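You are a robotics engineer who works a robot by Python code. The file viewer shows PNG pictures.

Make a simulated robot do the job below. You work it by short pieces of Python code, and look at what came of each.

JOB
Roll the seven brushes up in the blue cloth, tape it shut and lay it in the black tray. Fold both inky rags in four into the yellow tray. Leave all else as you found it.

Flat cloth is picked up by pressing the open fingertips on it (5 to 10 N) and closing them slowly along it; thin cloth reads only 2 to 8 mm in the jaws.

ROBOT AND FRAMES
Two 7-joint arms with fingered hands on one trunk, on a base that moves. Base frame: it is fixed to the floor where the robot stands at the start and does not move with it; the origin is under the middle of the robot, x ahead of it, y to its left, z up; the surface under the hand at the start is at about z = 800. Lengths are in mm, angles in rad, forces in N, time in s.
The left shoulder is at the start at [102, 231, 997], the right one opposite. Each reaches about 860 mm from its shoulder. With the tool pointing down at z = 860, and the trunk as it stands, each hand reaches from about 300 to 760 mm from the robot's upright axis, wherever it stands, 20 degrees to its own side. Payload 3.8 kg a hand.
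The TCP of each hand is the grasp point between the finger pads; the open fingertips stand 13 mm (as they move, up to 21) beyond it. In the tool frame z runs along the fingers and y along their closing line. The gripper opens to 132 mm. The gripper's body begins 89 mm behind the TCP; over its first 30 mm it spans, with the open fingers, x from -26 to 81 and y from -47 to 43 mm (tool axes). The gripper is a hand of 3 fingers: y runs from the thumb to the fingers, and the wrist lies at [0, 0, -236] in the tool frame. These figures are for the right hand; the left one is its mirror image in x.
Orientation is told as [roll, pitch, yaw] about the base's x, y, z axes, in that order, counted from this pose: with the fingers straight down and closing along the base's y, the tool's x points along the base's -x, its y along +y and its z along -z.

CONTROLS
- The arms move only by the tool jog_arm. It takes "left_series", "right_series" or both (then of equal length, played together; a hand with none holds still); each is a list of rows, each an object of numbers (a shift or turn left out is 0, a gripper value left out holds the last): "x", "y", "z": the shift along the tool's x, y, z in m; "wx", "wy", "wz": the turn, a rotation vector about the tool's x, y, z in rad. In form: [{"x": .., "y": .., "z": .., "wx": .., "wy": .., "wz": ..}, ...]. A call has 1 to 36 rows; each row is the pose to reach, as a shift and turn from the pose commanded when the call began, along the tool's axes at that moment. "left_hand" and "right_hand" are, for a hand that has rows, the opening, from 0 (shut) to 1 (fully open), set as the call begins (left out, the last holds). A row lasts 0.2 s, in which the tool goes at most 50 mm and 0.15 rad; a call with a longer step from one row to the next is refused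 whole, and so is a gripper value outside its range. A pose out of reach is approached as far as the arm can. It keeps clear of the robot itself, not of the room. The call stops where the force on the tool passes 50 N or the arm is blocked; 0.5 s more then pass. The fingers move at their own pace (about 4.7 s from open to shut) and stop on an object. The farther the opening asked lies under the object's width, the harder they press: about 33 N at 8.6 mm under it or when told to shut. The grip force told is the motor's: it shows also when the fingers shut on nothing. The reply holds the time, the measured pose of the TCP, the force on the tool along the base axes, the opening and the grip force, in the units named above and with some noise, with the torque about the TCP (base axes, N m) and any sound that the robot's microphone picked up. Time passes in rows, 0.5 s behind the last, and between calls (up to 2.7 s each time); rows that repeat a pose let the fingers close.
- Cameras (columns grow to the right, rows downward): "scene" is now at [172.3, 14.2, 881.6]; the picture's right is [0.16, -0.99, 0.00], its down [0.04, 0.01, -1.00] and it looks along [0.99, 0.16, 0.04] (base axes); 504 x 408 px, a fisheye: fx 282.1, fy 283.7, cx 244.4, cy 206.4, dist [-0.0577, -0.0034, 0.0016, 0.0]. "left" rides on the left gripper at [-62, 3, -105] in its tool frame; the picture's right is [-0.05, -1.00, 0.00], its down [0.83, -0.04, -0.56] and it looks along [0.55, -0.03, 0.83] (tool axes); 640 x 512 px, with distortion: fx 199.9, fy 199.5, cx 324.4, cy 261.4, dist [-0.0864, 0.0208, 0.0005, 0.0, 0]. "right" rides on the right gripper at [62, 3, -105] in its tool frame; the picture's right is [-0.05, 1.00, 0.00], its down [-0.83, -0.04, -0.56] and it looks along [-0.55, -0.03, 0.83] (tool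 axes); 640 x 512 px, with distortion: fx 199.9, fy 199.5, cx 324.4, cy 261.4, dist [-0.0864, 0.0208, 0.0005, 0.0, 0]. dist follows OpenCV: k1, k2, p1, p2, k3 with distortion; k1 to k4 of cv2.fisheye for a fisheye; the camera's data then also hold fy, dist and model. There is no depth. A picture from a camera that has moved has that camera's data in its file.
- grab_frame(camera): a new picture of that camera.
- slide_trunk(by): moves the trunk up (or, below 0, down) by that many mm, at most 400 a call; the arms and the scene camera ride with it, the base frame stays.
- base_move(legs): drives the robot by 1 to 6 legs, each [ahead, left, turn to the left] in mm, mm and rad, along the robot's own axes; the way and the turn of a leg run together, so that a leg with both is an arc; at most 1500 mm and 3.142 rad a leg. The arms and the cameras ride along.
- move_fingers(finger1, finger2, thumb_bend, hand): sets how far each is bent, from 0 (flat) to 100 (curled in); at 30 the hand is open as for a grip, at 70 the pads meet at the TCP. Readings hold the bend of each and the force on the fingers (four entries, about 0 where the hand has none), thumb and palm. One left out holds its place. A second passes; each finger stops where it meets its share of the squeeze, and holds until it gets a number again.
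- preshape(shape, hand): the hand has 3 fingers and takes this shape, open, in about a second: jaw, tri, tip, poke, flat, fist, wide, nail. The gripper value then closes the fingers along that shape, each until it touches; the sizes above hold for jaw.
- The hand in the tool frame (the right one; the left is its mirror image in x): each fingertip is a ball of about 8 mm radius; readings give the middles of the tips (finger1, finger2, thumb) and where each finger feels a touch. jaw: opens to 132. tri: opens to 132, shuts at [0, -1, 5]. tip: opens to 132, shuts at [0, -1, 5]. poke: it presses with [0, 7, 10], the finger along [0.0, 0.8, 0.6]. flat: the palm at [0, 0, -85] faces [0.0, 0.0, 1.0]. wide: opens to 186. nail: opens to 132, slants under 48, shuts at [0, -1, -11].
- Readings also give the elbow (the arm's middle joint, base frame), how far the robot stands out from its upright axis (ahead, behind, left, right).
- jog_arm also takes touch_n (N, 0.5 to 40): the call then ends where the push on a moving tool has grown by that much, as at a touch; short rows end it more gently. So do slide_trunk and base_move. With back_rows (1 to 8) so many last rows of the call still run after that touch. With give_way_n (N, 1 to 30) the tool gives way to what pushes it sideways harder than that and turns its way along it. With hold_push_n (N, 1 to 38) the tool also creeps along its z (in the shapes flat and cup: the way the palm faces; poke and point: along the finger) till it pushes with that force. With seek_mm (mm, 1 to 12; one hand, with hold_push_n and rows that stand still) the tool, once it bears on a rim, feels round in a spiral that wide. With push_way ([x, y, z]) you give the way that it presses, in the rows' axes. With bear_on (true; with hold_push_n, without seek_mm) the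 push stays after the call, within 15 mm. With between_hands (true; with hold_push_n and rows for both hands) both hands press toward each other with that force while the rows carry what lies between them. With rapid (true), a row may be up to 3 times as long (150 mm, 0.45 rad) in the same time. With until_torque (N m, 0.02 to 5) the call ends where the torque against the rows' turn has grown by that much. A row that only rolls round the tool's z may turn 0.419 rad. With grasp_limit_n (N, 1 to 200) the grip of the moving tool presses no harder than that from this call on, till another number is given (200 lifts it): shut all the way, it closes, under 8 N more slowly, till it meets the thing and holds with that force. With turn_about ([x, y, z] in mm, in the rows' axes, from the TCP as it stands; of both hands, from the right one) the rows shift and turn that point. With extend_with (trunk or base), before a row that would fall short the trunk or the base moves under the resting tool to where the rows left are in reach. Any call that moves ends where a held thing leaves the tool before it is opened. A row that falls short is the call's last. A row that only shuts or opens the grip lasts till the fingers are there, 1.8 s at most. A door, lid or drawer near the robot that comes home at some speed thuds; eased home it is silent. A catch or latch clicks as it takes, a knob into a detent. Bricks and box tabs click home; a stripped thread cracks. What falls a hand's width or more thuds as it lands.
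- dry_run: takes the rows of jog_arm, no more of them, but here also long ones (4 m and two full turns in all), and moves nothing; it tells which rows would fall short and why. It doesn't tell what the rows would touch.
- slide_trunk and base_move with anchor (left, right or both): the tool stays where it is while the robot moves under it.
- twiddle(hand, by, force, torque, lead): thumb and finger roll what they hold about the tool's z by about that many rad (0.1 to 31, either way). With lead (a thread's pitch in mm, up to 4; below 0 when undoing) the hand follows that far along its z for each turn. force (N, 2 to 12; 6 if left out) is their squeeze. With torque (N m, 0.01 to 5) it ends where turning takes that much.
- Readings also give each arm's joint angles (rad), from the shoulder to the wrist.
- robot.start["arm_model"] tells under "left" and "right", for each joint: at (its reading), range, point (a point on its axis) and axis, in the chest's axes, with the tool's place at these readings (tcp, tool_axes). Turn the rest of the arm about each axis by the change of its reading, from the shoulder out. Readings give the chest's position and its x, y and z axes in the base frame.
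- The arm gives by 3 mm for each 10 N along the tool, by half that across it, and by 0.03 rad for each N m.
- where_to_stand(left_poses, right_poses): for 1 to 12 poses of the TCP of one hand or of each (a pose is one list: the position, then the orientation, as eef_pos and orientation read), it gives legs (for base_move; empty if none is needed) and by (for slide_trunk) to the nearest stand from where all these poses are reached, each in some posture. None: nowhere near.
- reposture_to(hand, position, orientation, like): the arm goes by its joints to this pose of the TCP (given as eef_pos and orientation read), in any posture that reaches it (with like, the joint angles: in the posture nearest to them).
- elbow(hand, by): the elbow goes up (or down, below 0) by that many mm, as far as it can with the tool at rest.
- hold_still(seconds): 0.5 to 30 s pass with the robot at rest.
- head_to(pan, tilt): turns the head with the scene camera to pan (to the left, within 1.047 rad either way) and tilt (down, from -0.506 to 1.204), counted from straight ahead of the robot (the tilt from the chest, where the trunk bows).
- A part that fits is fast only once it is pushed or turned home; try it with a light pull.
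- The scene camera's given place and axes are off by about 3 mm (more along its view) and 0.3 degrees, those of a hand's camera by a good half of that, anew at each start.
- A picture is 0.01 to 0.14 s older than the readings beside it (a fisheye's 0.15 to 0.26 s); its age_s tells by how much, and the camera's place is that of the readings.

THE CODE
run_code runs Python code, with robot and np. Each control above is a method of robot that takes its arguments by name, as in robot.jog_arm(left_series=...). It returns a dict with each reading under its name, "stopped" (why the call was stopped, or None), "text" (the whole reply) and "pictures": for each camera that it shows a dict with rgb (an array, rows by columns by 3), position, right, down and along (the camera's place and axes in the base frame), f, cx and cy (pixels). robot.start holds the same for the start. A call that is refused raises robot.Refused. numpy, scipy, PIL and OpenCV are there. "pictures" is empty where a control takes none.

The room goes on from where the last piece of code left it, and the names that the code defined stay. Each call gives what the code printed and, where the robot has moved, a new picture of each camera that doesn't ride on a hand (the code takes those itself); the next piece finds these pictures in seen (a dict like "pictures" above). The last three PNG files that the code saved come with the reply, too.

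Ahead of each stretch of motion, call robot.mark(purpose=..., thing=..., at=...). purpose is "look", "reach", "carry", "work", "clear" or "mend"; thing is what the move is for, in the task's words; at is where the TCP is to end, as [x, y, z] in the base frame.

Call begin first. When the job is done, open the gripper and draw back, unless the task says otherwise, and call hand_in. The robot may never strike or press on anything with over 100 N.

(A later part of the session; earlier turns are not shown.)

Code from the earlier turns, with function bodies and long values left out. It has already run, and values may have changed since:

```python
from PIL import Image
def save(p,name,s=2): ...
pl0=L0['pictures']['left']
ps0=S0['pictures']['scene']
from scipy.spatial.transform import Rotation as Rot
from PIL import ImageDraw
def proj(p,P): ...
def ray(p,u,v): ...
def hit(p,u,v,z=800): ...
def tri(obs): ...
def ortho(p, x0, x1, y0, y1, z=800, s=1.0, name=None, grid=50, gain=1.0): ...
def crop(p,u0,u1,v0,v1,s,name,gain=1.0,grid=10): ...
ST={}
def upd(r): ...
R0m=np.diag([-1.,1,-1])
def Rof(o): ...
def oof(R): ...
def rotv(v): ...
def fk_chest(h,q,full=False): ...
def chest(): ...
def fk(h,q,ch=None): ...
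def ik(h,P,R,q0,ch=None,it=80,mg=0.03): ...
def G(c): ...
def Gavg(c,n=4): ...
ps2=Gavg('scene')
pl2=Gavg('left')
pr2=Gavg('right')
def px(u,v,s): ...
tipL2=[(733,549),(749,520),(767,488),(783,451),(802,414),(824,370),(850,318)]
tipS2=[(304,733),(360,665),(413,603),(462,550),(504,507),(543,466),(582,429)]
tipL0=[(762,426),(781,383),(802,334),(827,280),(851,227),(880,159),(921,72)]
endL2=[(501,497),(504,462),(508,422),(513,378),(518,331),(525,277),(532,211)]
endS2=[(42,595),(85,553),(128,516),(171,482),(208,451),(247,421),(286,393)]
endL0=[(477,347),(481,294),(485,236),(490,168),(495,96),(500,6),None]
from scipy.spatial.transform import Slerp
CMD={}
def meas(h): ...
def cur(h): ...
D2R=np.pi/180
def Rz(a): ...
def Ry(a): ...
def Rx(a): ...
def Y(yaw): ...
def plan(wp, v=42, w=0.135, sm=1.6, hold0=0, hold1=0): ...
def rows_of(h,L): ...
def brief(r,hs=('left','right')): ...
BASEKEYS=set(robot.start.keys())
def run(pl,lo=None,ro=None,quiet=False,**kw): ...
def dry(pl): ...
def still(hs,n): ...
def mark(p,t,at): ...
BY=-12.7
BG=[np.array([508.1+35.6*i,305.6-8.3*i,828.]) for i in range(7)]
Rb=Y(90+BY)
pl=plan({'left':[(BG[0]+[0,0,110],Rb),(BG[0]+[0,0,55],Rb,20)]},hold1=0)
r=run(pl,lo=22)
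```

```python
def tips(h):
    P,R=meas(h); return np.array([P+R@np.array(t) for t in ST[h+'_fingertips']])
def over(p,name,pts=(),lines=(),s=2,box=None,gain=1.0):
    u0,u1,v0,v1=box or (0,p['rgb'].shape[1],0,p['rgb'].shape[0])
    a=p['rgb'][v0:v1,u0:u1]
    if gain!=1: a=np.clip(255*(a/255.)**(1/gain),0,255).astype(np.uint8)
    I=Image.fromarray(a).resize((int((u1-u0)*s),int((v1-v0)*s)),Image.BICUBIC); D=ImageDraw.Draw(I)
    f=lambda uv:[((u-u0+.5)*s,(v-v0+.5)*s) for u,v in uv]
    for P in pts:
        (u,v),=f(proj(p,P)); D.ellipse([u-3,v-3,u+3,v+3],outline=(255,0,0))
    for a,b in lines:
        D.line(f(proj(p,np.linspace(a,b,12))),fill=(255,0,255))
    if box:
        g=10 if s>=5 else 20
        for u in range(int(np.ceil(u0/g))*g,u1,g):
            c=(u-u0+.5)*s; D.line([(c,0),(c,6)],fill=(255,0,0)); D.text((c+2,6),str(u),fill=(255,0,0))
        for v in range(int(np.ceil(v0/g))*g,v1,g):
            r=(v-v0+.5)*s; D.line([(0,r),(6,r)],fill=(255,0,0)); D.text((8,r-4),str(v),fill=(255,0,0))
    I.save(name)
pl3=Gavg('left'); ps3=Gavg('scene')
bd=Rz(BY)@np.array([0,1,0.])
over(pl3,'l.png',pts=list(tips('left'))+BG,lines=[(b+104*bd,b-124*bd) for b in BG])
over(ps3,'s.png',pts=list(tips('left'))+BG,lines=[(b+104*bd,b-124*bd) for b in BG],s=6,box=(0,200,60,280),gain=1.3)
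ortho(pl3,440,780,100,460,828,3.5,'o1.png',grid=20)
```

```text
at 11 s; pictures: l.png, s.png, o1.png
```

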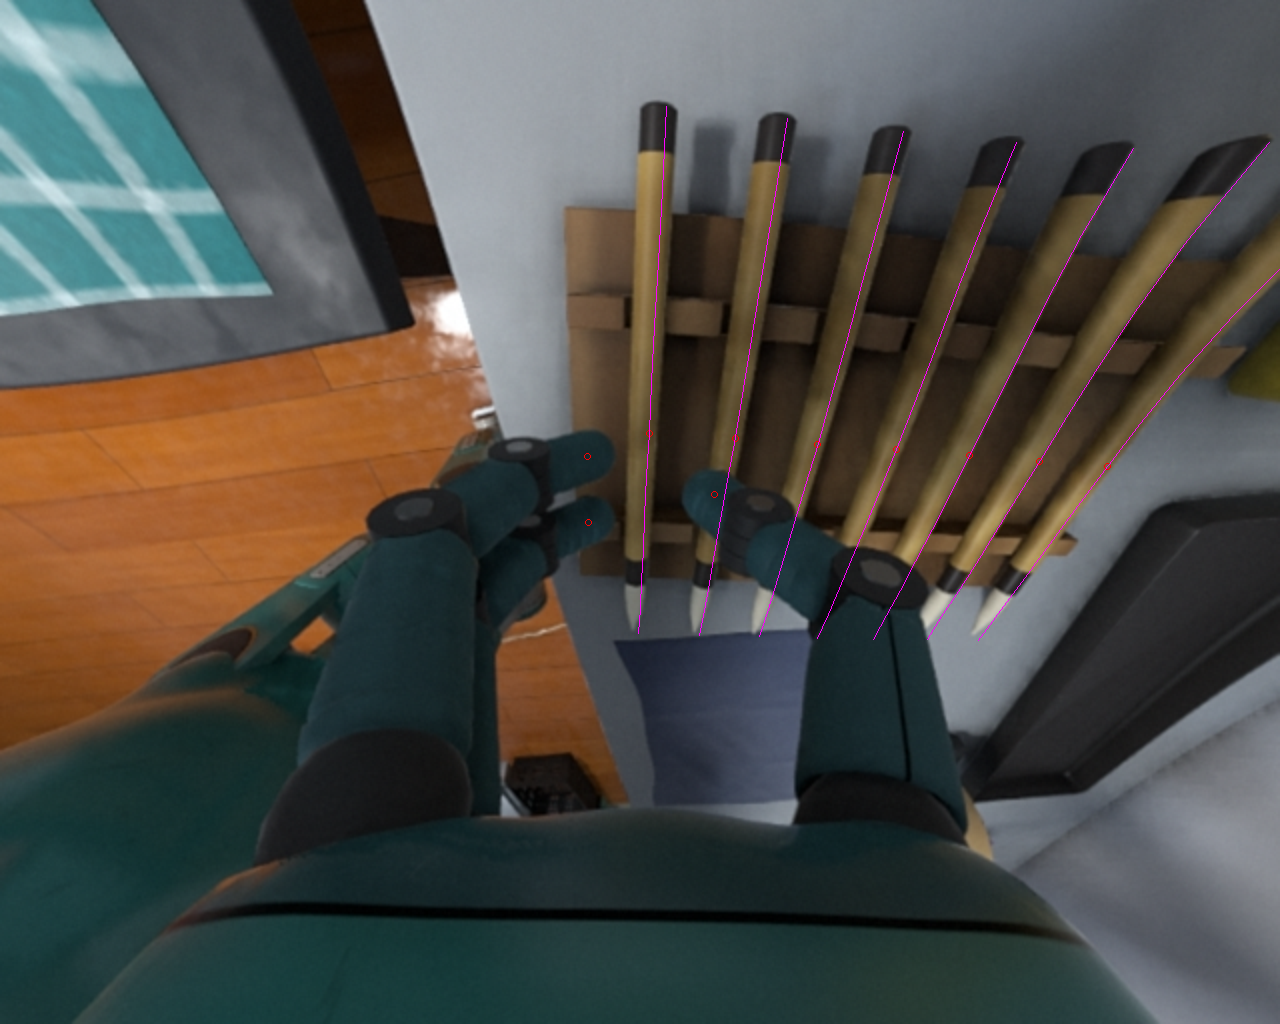

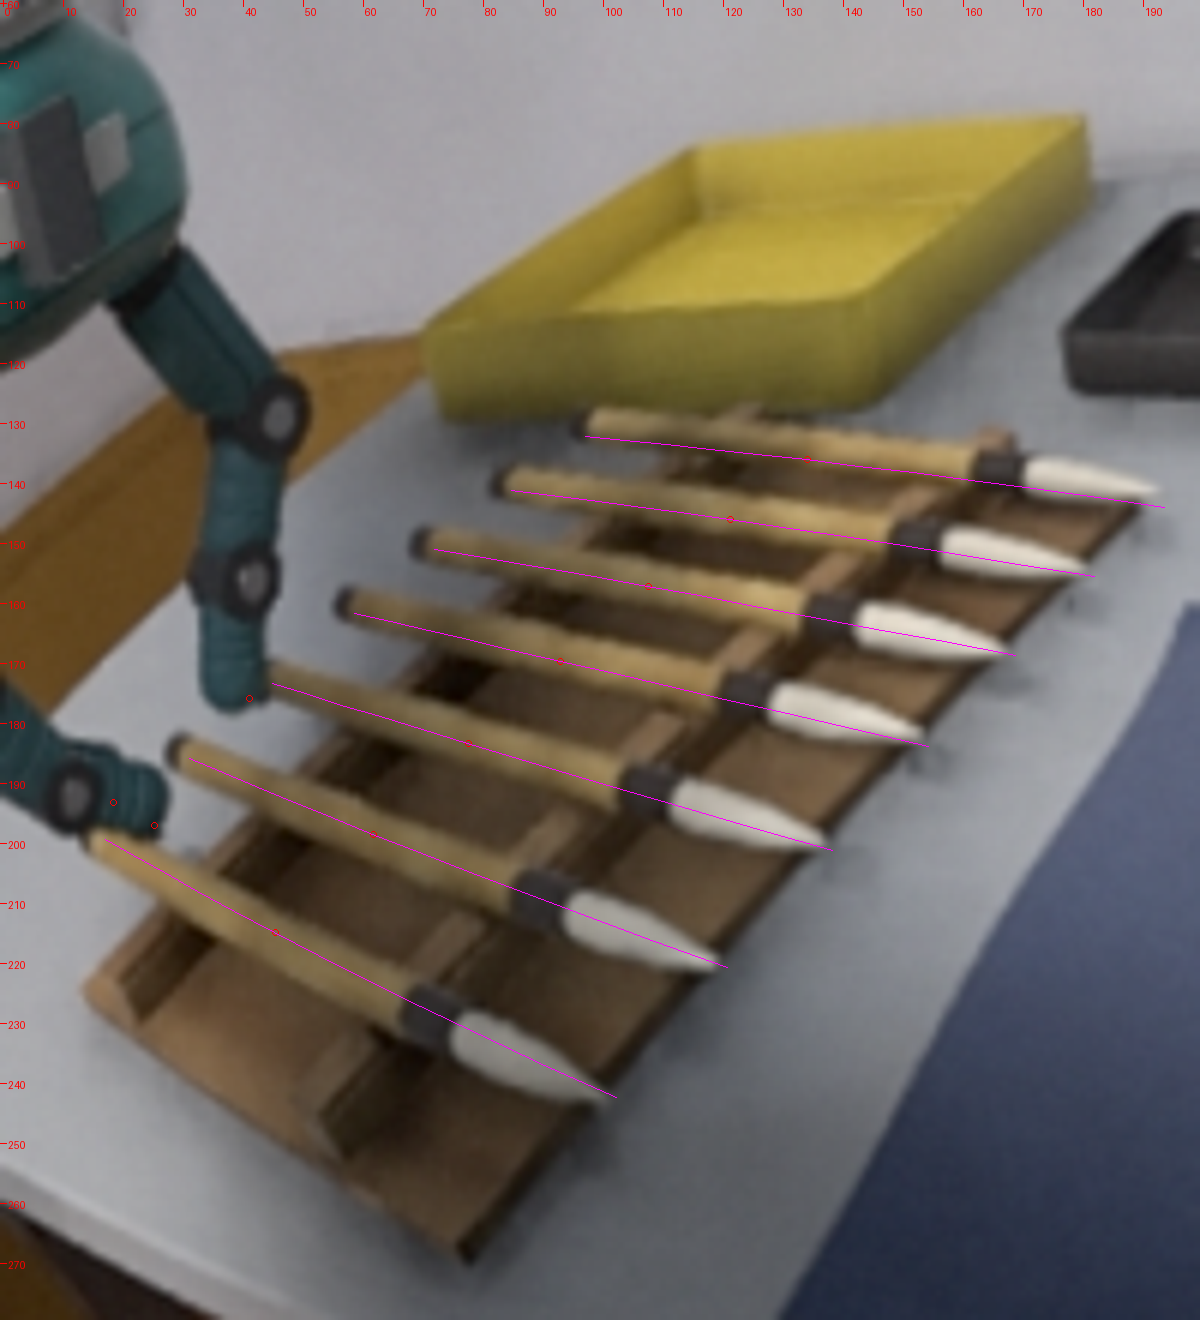

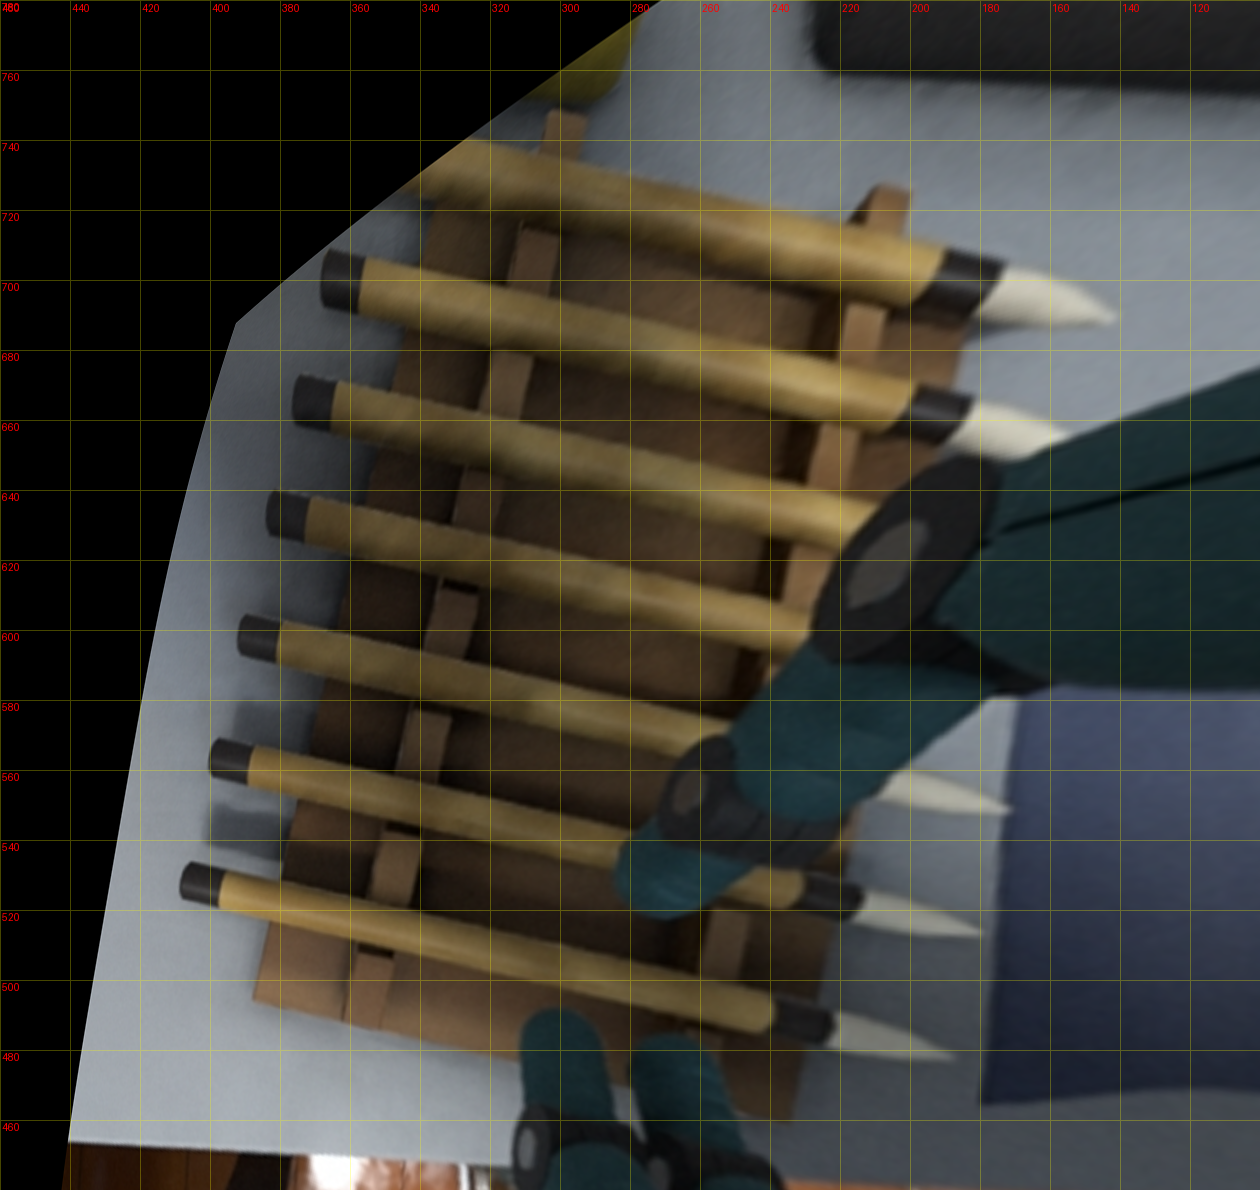

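```python
BG=[np.array([504.8+35.5*i,305.6-8.1*i,833.]) for i in range(7)]
CY=-4.3; Rc=Y(90+CY); cu=Rz(CY)@np.array([1.,0,0]); cv_=Rz(CY)@np.array([0,1.,0])
mark('reach','brush 1',BG[0])
r=run(plan({'left':[(BG[0]+[0,0,25],Rb,25),(BG[0],Rb,16)]}),quiet=True)
r=run(still(['left'],1),lo=0,grasp_limit_n=10)
print(r['left_finger forces'])
pl4=G('left'); over(pl4,'l.png',pts=list(tips('left')),s=4,box=(200,450,100,350),gain=1.3)
```

```text
t 13.6 stopped: None
  left [504.2, 305.3, 833.5] [-0.1  0.  77.2] F [-0.3, -0.1, 0.7] w 9.2 grip 9.8 tips [[-12.1, 9.8, 4.7], [11.6, 9.5, 5.1], [0.4, -13.4, 3.1]] q [1.808, 1.346, -2.131, 2.072, -1.623, 0.859, 0.799]
  >> left_mean force: [-0.17, -0.22, 0.63]
  >> left_touch: [[-11.7, 5.4, 7.6], [12.1, 5.0, 5.8], [0.1, -7.1, 5.9]]
  >> right_mean force: [-0.03, -0.03, 0.04]
  >> left joints allow a turn about the tool's z of: [3.665, -2.094]
[3.8, 3.9, 0.0, 0.0, 7.5, 0.1]
at 14 s; pictures: scene, l.png
```

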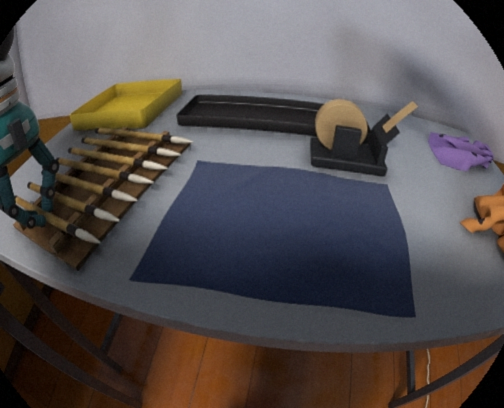

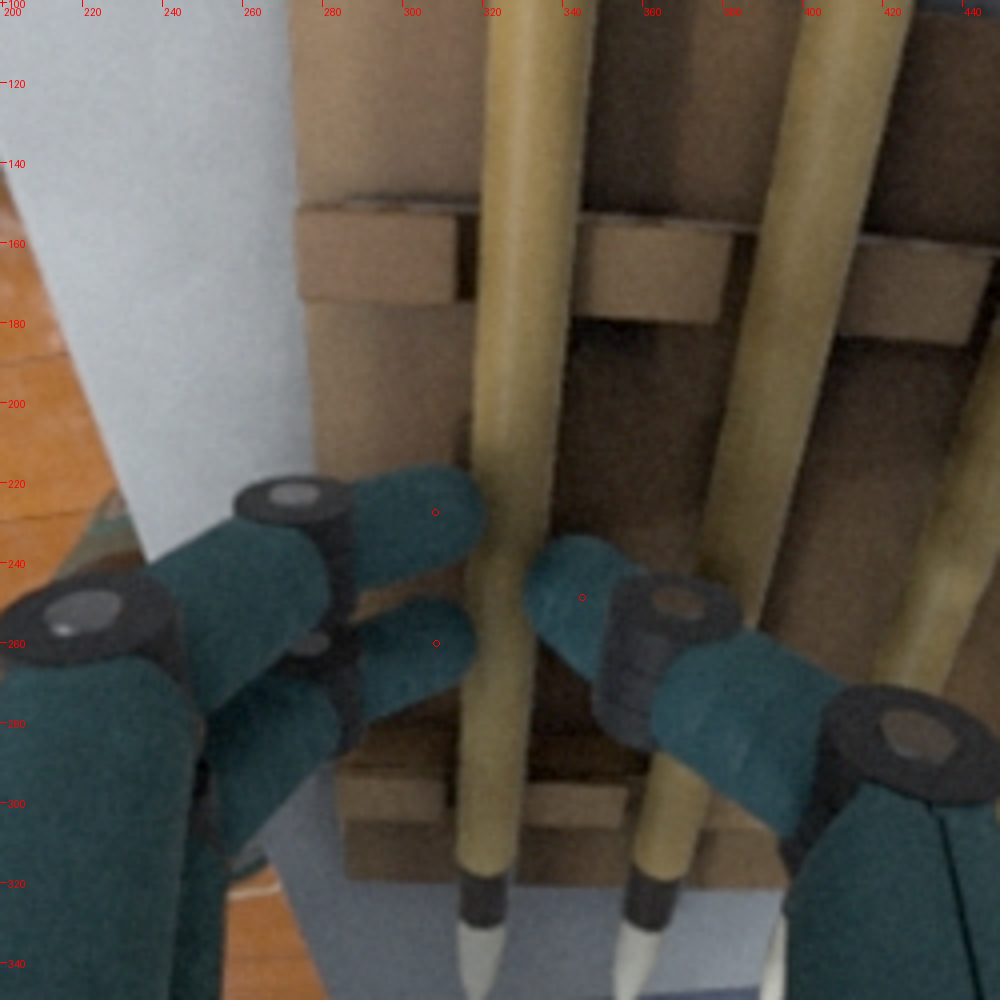

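```python
PP=np.array([541.,2.,0])
def at(P,z): return np.array([P[0],P[1],z],float)
mark('carry','brush 1',at(PP,817))
pl=plan({'left':[(at(BG[0],868),Rb,22),(at(PP,850),Rc),(at(PP,824),Rc,16)]})
dry(pl)
r=run(pl,quiet=True)
r=run(plan({'left':[(at(PP,812),Rc,3)]},sm=0.5),touch_n=1.5)
pl4=G('left'); over(pl4,'l.png',pts=list(tips('left')),s=2,gain=1.3)
```

```text
dry 13 rows: every row is in reach
left fingertips at the last pose, as now bent (base frame): [[532.0, 15.0, 819.0], [530.0, -9.0, 819.0], [554.0, 1.0, 821.0]]
t 14.6 stopped: stopped in row 4 (left hand): the held thing left the tool; the commanded pose is now the measured one
  left [507.5, 282.4, 866.0] [-0.1  0.  78. ] F [-0.2, 0.0, -0.1] w 0.0 grip 2.2 tips [[-11.9, 5.4, 5.4], [11.7, 5.1, 5.9], [0.3, -9.2, 3.0]] q [1.871, 1.342, -2.082, 2.112, -1.567, 0.934, 0.846]
  >> left joints allow a turn about the tool's z of: [3.84, -2.094]
  >> stopped in row 4 (left hand): the held thing left the tool; the commanded pose is now the measured one
t 35.8 stopped: stopped in row 25 (left hand): the force on the tool changed by as much as was asked; the commanded pose now lies on the row's line, as far along as the tool got
  left [540.7, 4.6, 812.5] [ 0.  -0.2 85.6] F [-0.3, -0.2, 0.1] w 0.0 grip 10.1 tips [[-12.0, 2.5, 4.0], [12.6, 2.2, 4.6], [-0.6, -3.3, 3.0]] q [1.81, 0.496, -1.874, 1.651, -1.491, 0.986, 1.4]
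  >> left joints allow a turn about the tool's z of: [4.363, -1.571]
  >> stopped in row 25 (left hand): the force on the tool changed by as much as was asked; the commanded pose now lies on the row's line, as far along as the tool got
at 36 s; pictures: scene, l.png
```

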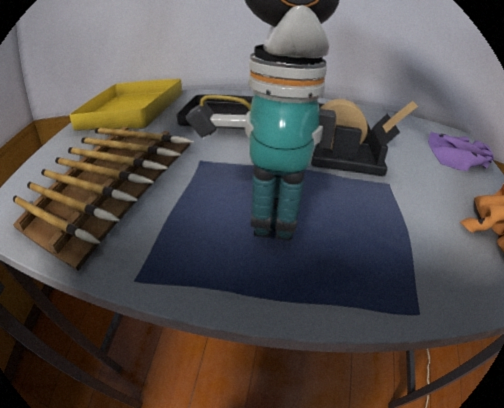

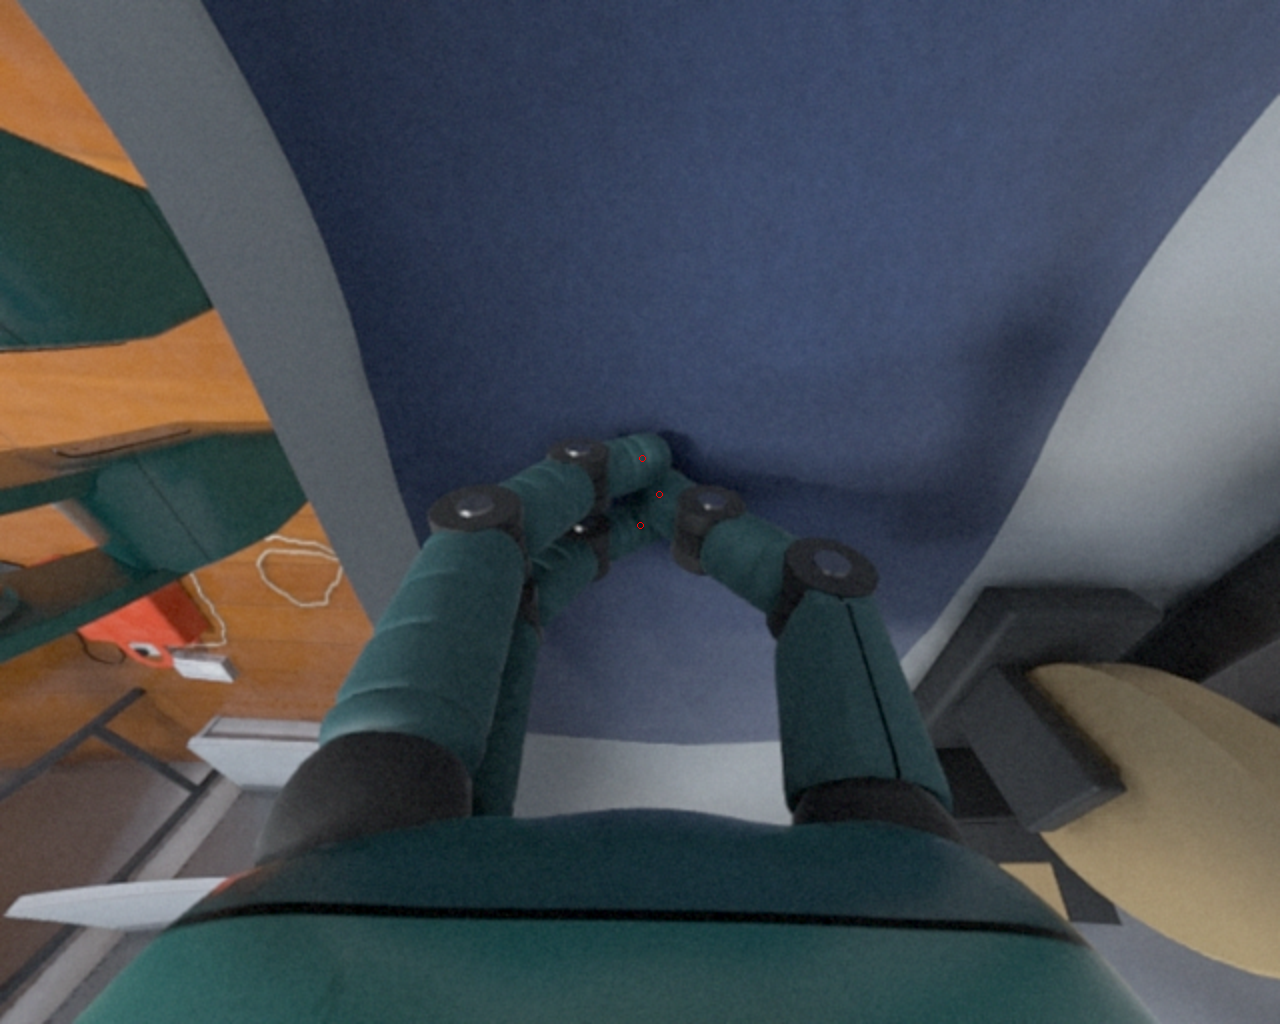

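```python
class Stop(Exception): pass
def go(pl,**kw):
    r=run(pl,**kw)
    if r['stopped']: raise Stop(r['stopped'])
    return r
BG=[np.array([505.3+35.5*i,305.6-8.1*i,827.5]) for i in range(7)]
mark('mend','brush 1',at(BG[0],855))
r=go(plan({'left':[(at(PP,835),Rc,15)]},sm=1),quiet=True)
r=go(plan({'left':[(at(PP,870)+[0,60,0],Rc),(at(BG[0],880),Rb),(at(BG[0],856),Rb,20)]}),lo=23)
pl4=G('left'); over(pl4,'l.png',pts=list(tips('left')),lines=[(at(b,825.5)+104*bd,at(b,825.5)-124*bd) for b in BG],gain=1.2)
```

```text
t 39.3 stopped: None
  left [504.3, 306.4, 854.8] [ 0.   0.4 77.3] F [-0.2, -0.4, 0.3] w 21.9 grip 0.0 tips [[-12.3, 19.4, 4.6], [12.4, 19.1, 5.7], [-0.2, -19.9, 4.0]] q [1.791, 1.405, -2.037, 2.094, -1.587, 0.941, 0.763]
  >> left joints allow a turn about the tool's z of: [3.665, -2.094]
at 39 s; pictures: scene, l.png
```

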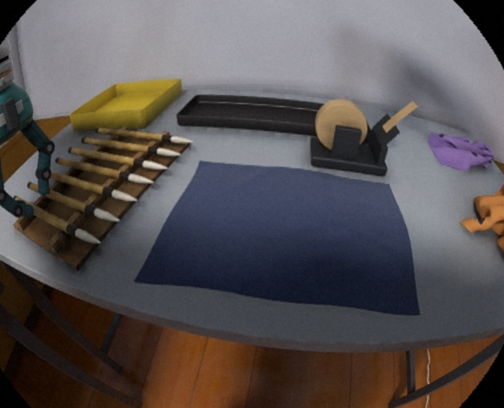

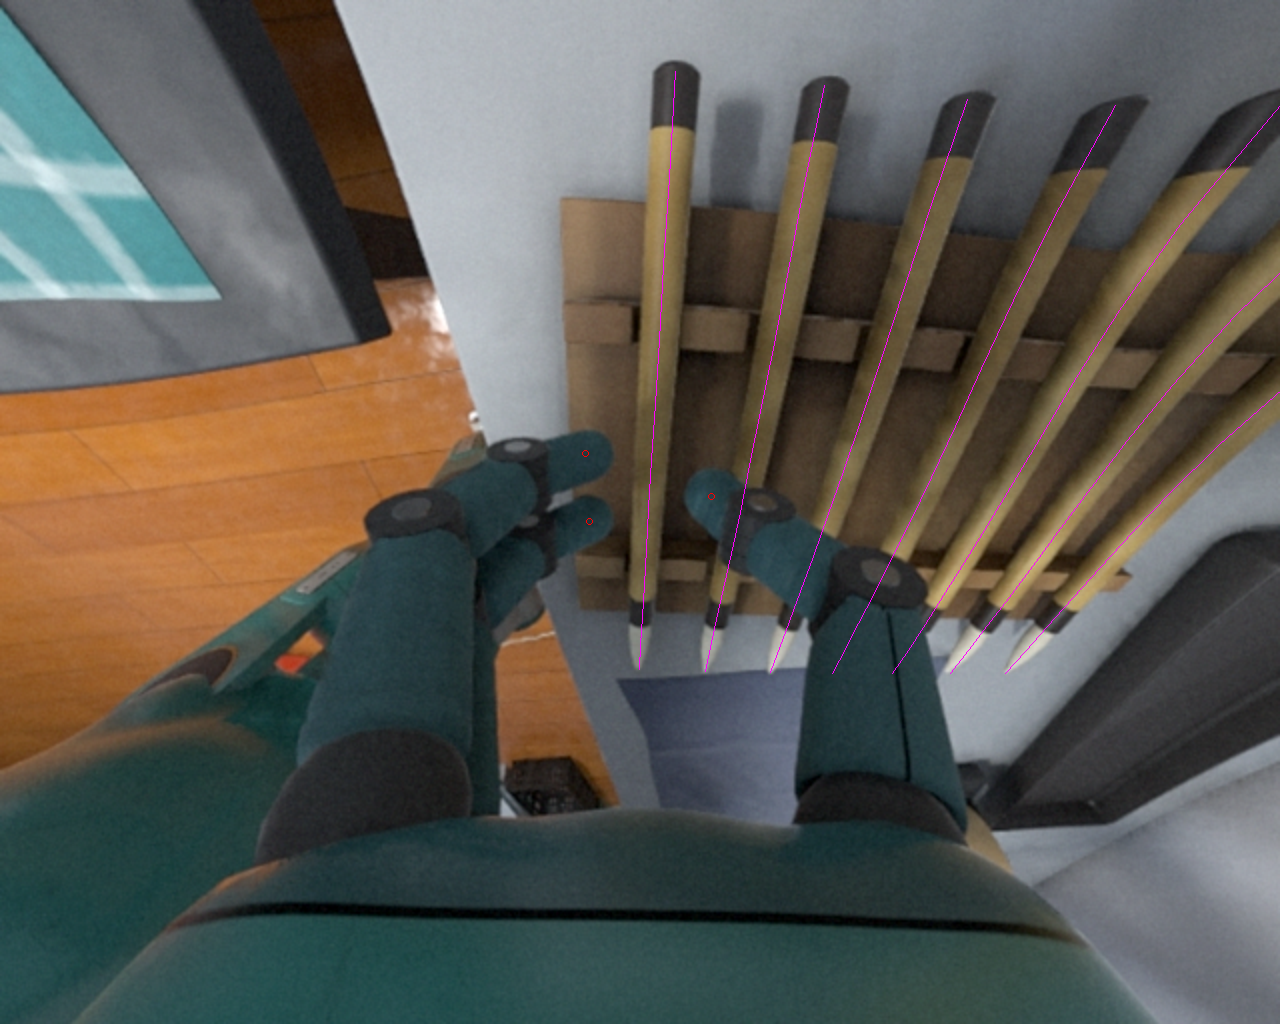

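```python
mark('reach','brush 1',BG[0])
r=go(plan({'left':[(BG[0],Rb,16)]}),quiet=True)
r=go(still(['left'],1),lo=0,grasp_limit_n=8)
print(r['left_finger forces'])
tz=np.mean([t[2] for t in r['left_touch'] if t is not None]); print(tz)
if tz<4.5 and r['left_width']>7:
    mark('carry','brush 1',at(PP,817))
    r=go(plan({'left':[(at(BG[0],862),Rb,18),(at(PP,850),Rc),(at(PP,816.5),Rc,14)]}))
    pl4=G('left'); over(pl4,'l.png',pts=list(tips('left')),s=2,gain=1.3)
```

```text
t 41.7 stopped: None
  left [505.4, 305.8, 826.6] [ 0.   0.3 77.4] F [-0.2, -0.2, 0.2] w 7.0 grip 8.1 tips [[-12.2, 12.1, 5.5], [11.6, 11.1, 5.2], [0.9, -12.2, 4.4]] q [1.744, 1.351, -2.068, 2.058, -1.637, 0.876, 0.794]
  >> left_mean force: [-0.4, -0.19, 0.18]
  >> left_touch: [[-12.0, 6.6, 3.6], [11.2, 5.1, 2.7], [0.1, -6.4, 2.6]]
  >> right_mean force: [-0.08, 0.05, -0.08]
  >> left joints allow a turn about the tool's z of: [3.665, -2.094]
[3.2, 3.8, 0.1, 0.0, 7.1, 0.1]
2.966666666666667
at 42 s; pictures: scene
```

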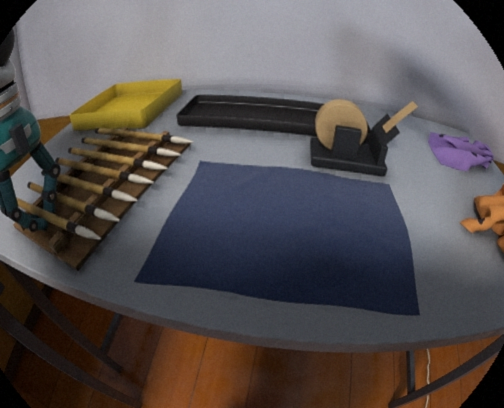

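```python
ortho(Gavg('right'),400,720,-220,200,801,3,'o1.png',grid=20,gain=1.3)
PP=np.array([541.,-4.,0])
mark('carry','brush 1',at(PP,816))
r=go(plan({'left':[(at(BG[0],862),Rb,18),(at(PP,850),Rc),(at(PP,816),Rc,14)]}))
pl4=G('left'); over(pl4,'l.png',pts=list(tips('left')),s=2,gain=1.3)
```

```text
t 44.9 stopped: None
  left [540.8, -4.1, 815.8] [ 0.   0.5 85.8] F [0.0, 0.0, 0.1] w 7.3 grip 7.8 tips [[-12.5, 11.3, 5.2], [11.6, 11.1, 5.2], [0.9, -12.2, 4.4]] q [1.798, 0.487, -1.847, 1.637, -1.492, 1.0, 1.4]
  >> left_touch: [[-11.3, 6.3, 3.2], [11.1, 5.4, 2.9], [-0.2, -5.5, 2.8]]
  >> left joints allow a turn about the tool's z of: [4.363, -1.571]
at 45 s; pictures: scene, o1.png, l.png
```

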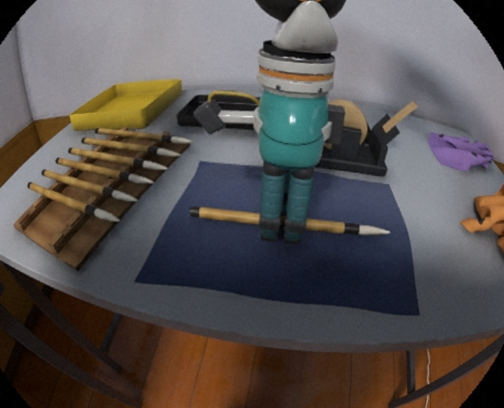

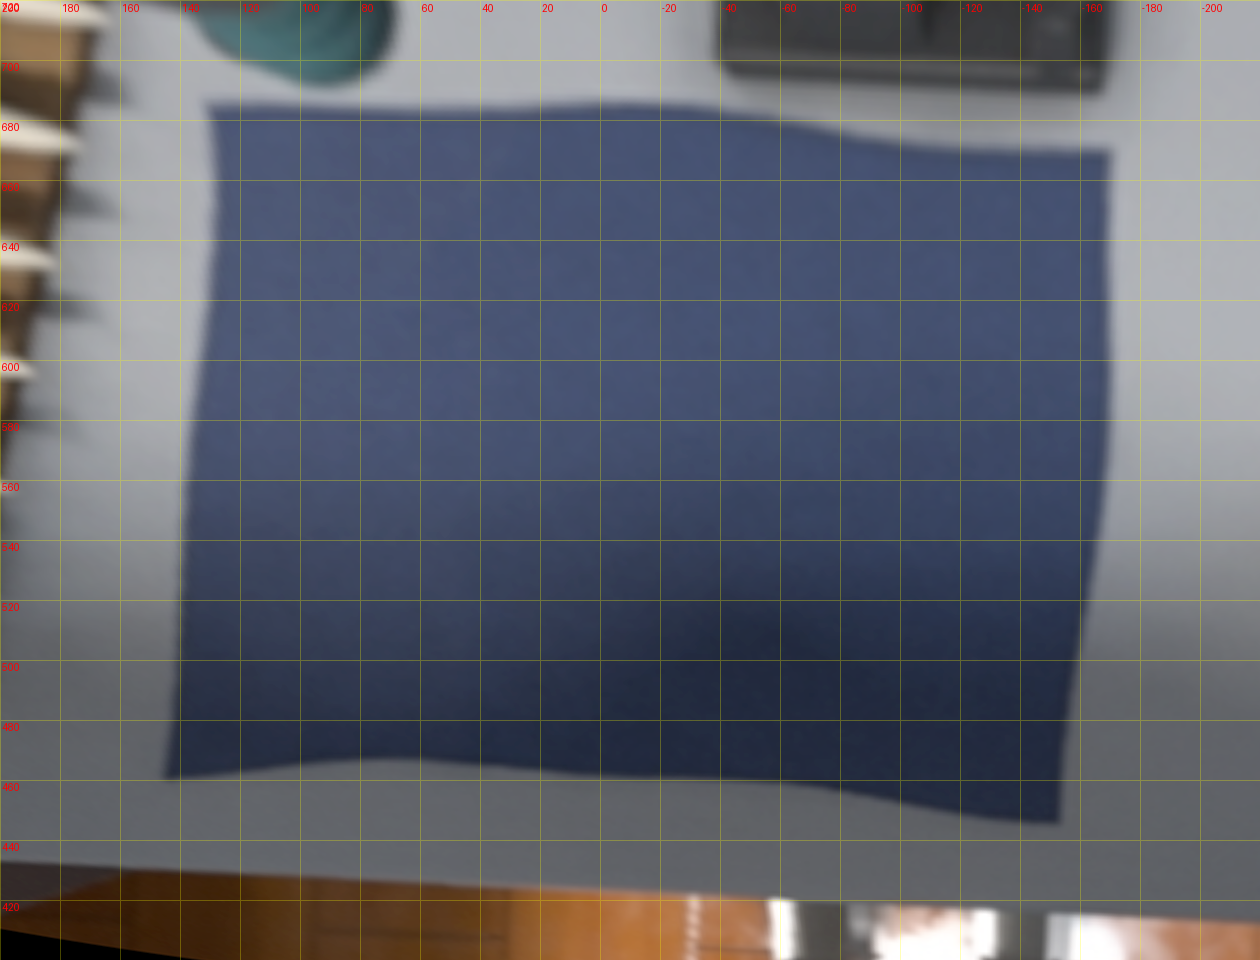

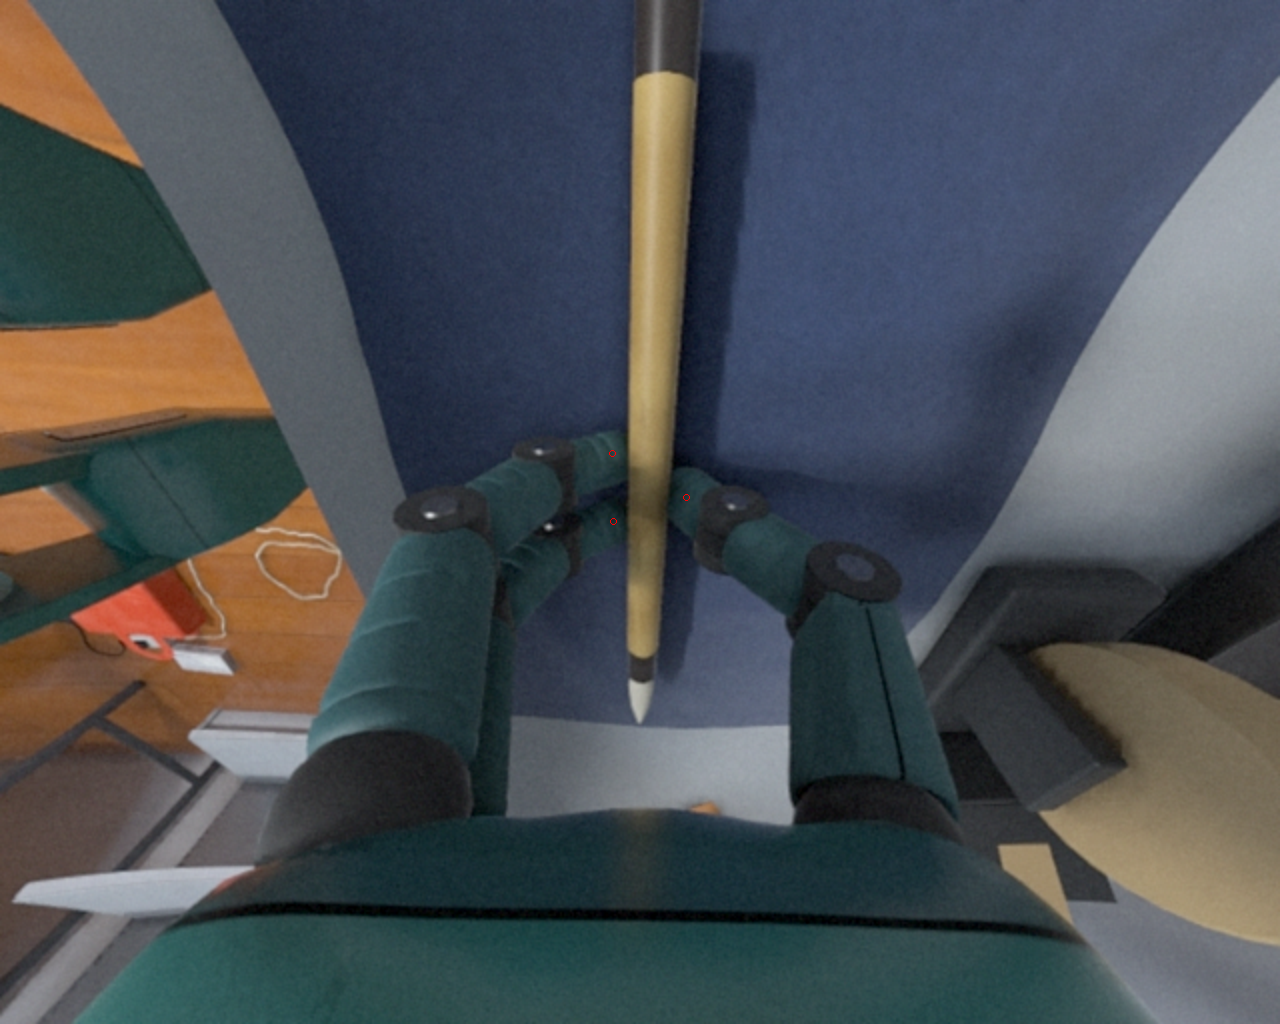

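```python
def release_and_next(i,P,zrel):
    mark('clear','brush %d'%i,at(P,zrel))
    r=go(still(['left'],1),lo=23,quiet=True)
    mark('reach','brush %d'%(i+1),BG[i])
    r=go(plan({'left':[(at(P,zrel+32),Rc,20),(at(BG[i],872),Rb),(at(BG[i],856),Rb,20)]}),quiet=True)
    return r
r=release_and_next(1,PP,816); brief(r,['left'])
pl4=G('left'); over(pl4,'l.png',pts=list(tips('left')),lines=[(at(b,825.5)+104*bd,at(b,825.5)-124*bd) for b in BG],gain=1.2)
ortho(Gavg('right'),400,720,-220,200,807,3,'o1.png',grid=20,gain=1.3)
ortho(Gavg('scene'),400,720,-220,200,807,3,'o2.png',grid=20,gain=1.3);
```

```text
t 48.8 stopped: None
  left [540.1, 298.0, 854.3] [-0.1  0.1 77.4] F [0.1, 0.0, -0.1] w 22.6 grip 0.2 tips [[-12.2, 19.0, 5.0], [12.3, 19.2, 4.9], [-0.1, -21.8, 4.0]] q [1.782, 1.323, -1.997, 1.969, -1.518, 0.958, 0.71]
  >> left joints allow a turn about the tool's z of: [3.665, -2.269]
at 49 s; pictures: scene, l.png, o1.png, o2.png
```

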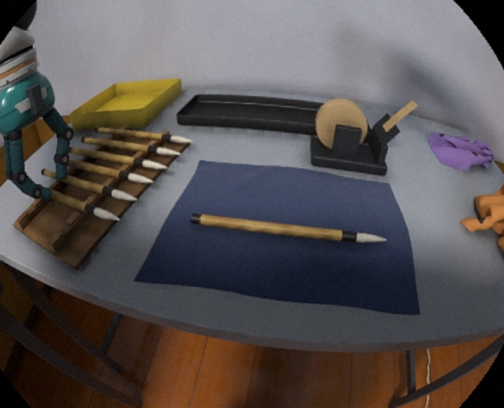

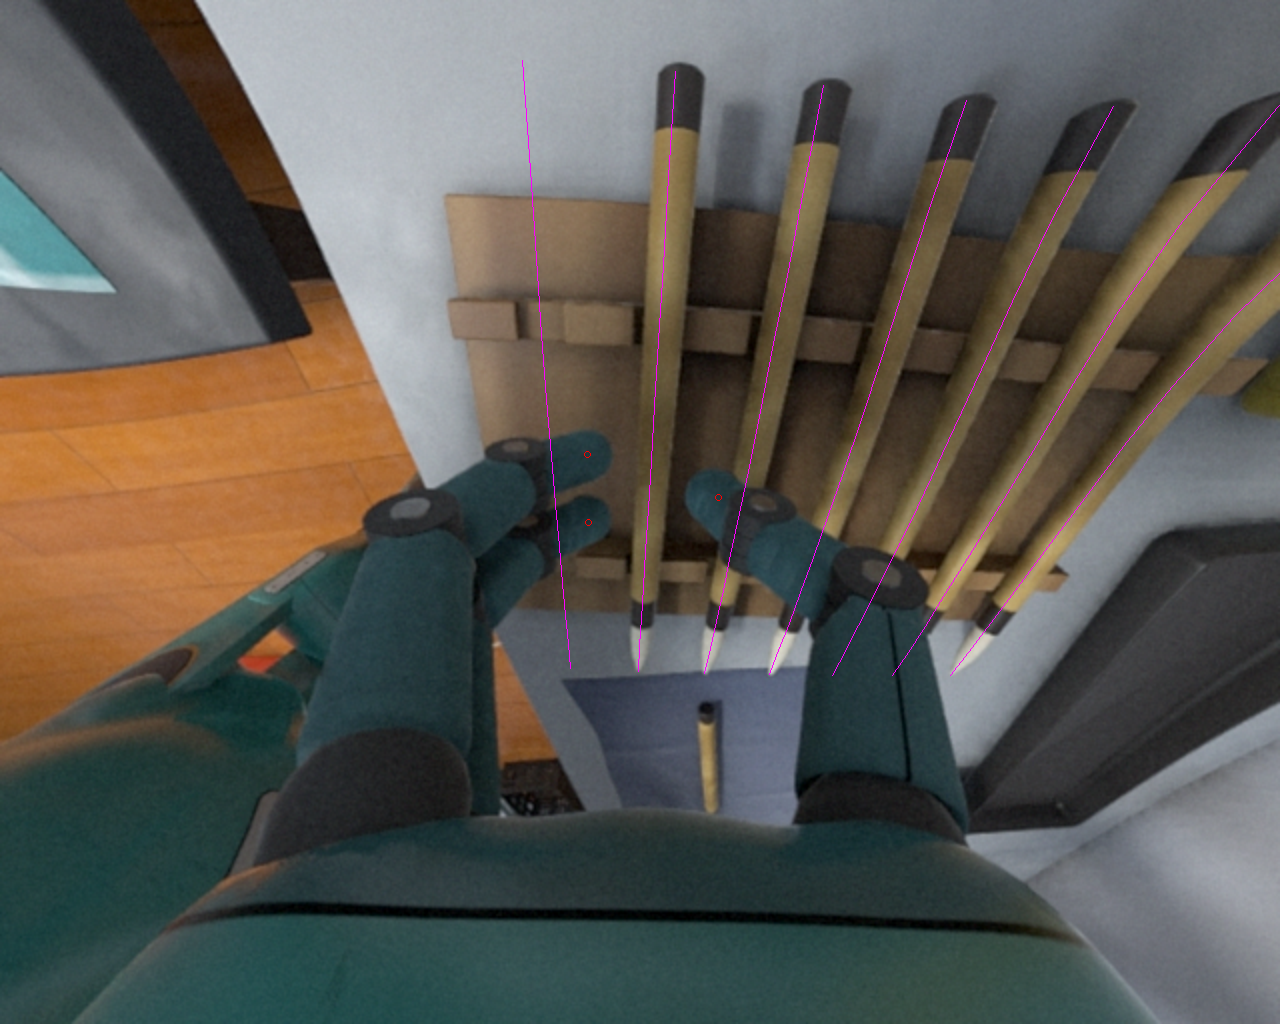

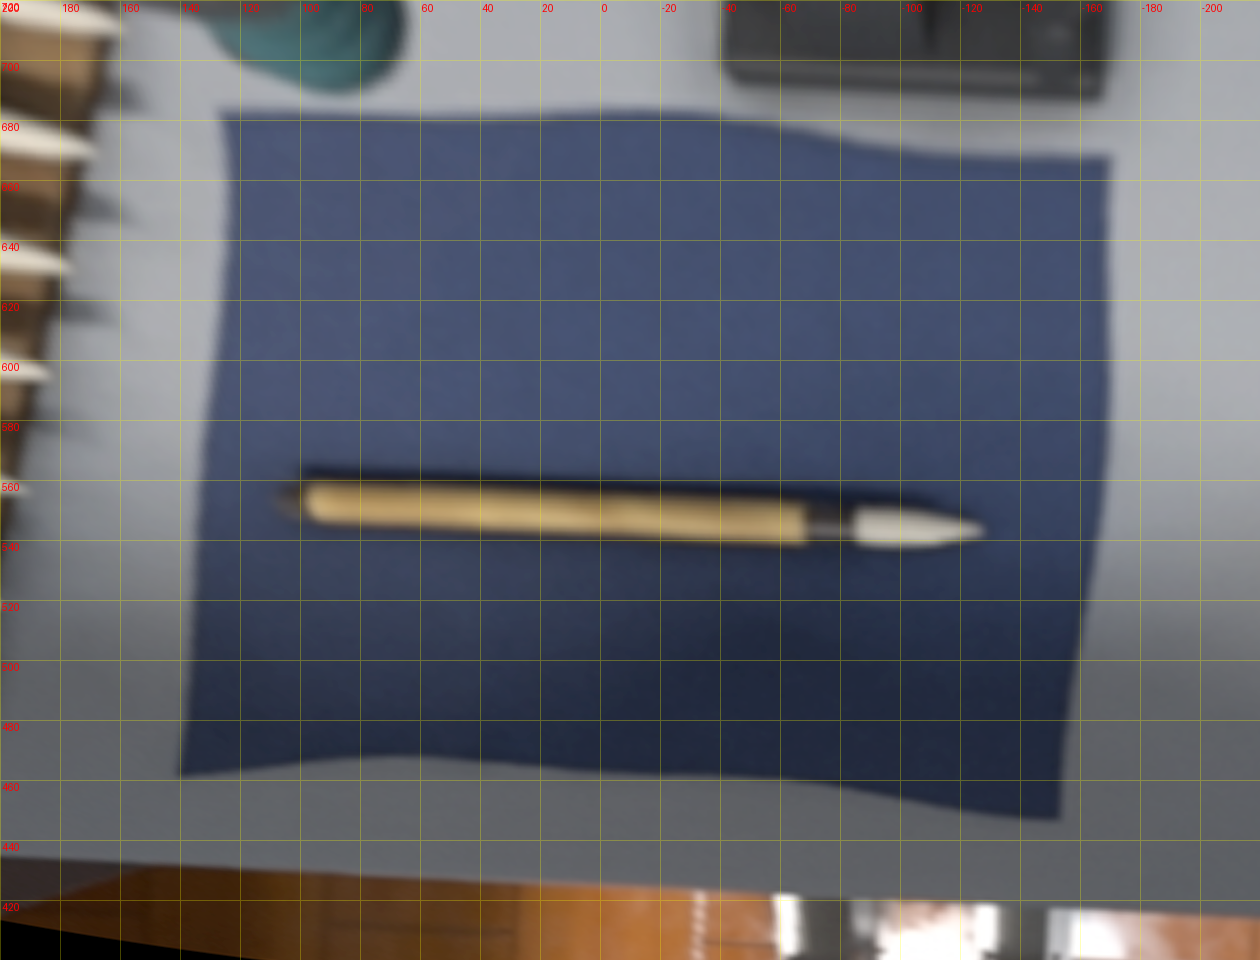

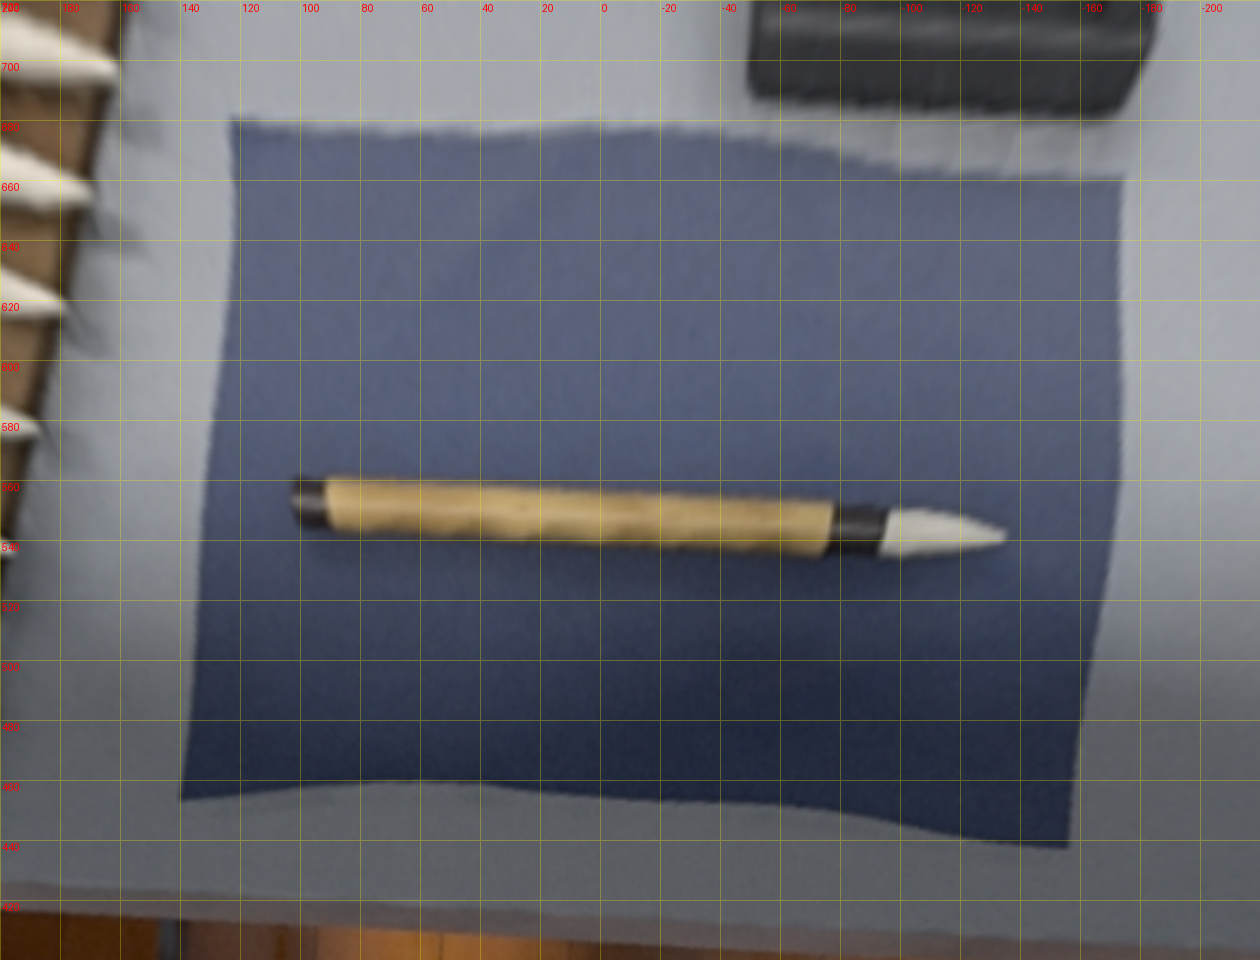

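```python
CY=-3.0; Rc=Y(90+CY); cu=Rz(CY)@np.array([1.,0,0]); cv_=Rz(CY)@np.array([0,1.,0])
def pick(i,dx=0.7):
    g=BG[i]+[dx,0,0.5]
    mark('reach','brush %d'%(i+1),g)
    go(plan({'left':[(g,Rb,16)]}),quiet=True)
    r=go(still(['left'],1),lo=0,grasp_limit_n=8,quiet=True)
    t=[t for t in r.get('left_touch',[]) if t is not None]
    print('pick',i,r['left_width'],t)
    if len(t)<3 or np.mean([a[2] for a in t])>5: raise Stop('grip')
def bring(i,P,z):
    mark('carry','brush %d'%(i+1),at(P,z))
    return go(plan({'left':[(at(BG[i],862),Rb,18),(at(P,z+30),Rc),(at(P,z),Rc,14)]}),quiet=True)
pick(1)
P2=PP+[15,0,0]
r=bring(1,P2,830); brief(r,['left'])
pl4=Gavg('left',2); over(pl4,'l.png',pts=list(tips('left')),s=2,gain=1.3)
ortho(pl4,480,620,-160,130,807,4,'o1.png',grid=10,gain=1.3);
```

```text
pick 1 7.8 [[-12.3, 5.9, 4.0], [10.6, 6.2, 2.5], [-0.1, -6.6, 4.2]]
t 54.1 stopped: None
  left [555.3, -3.8, 829.6] [ 0.2  0.5 87.1] F [-0.3, -0.1, 0.1] w 7.9 grip 8.3 tips [[-11.7, 11.6, 5.7], [12.2, 11.3, 4.8], [-0.5, -12.6, 4.1]] q [1.82, 0.499, -1.831, 1.602, -1.445, 1.026, 1.365]
  >> left_touch: [[-12.0, 5.8, 3.9], [10.5, 6.0, 2.4], [0.6, -5.9, 4.2]]
  >> left joints allow a turn about the tool's z of: [4.363, -2.269]
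at 54 s; pictures: scene, l.png, o1.png
```

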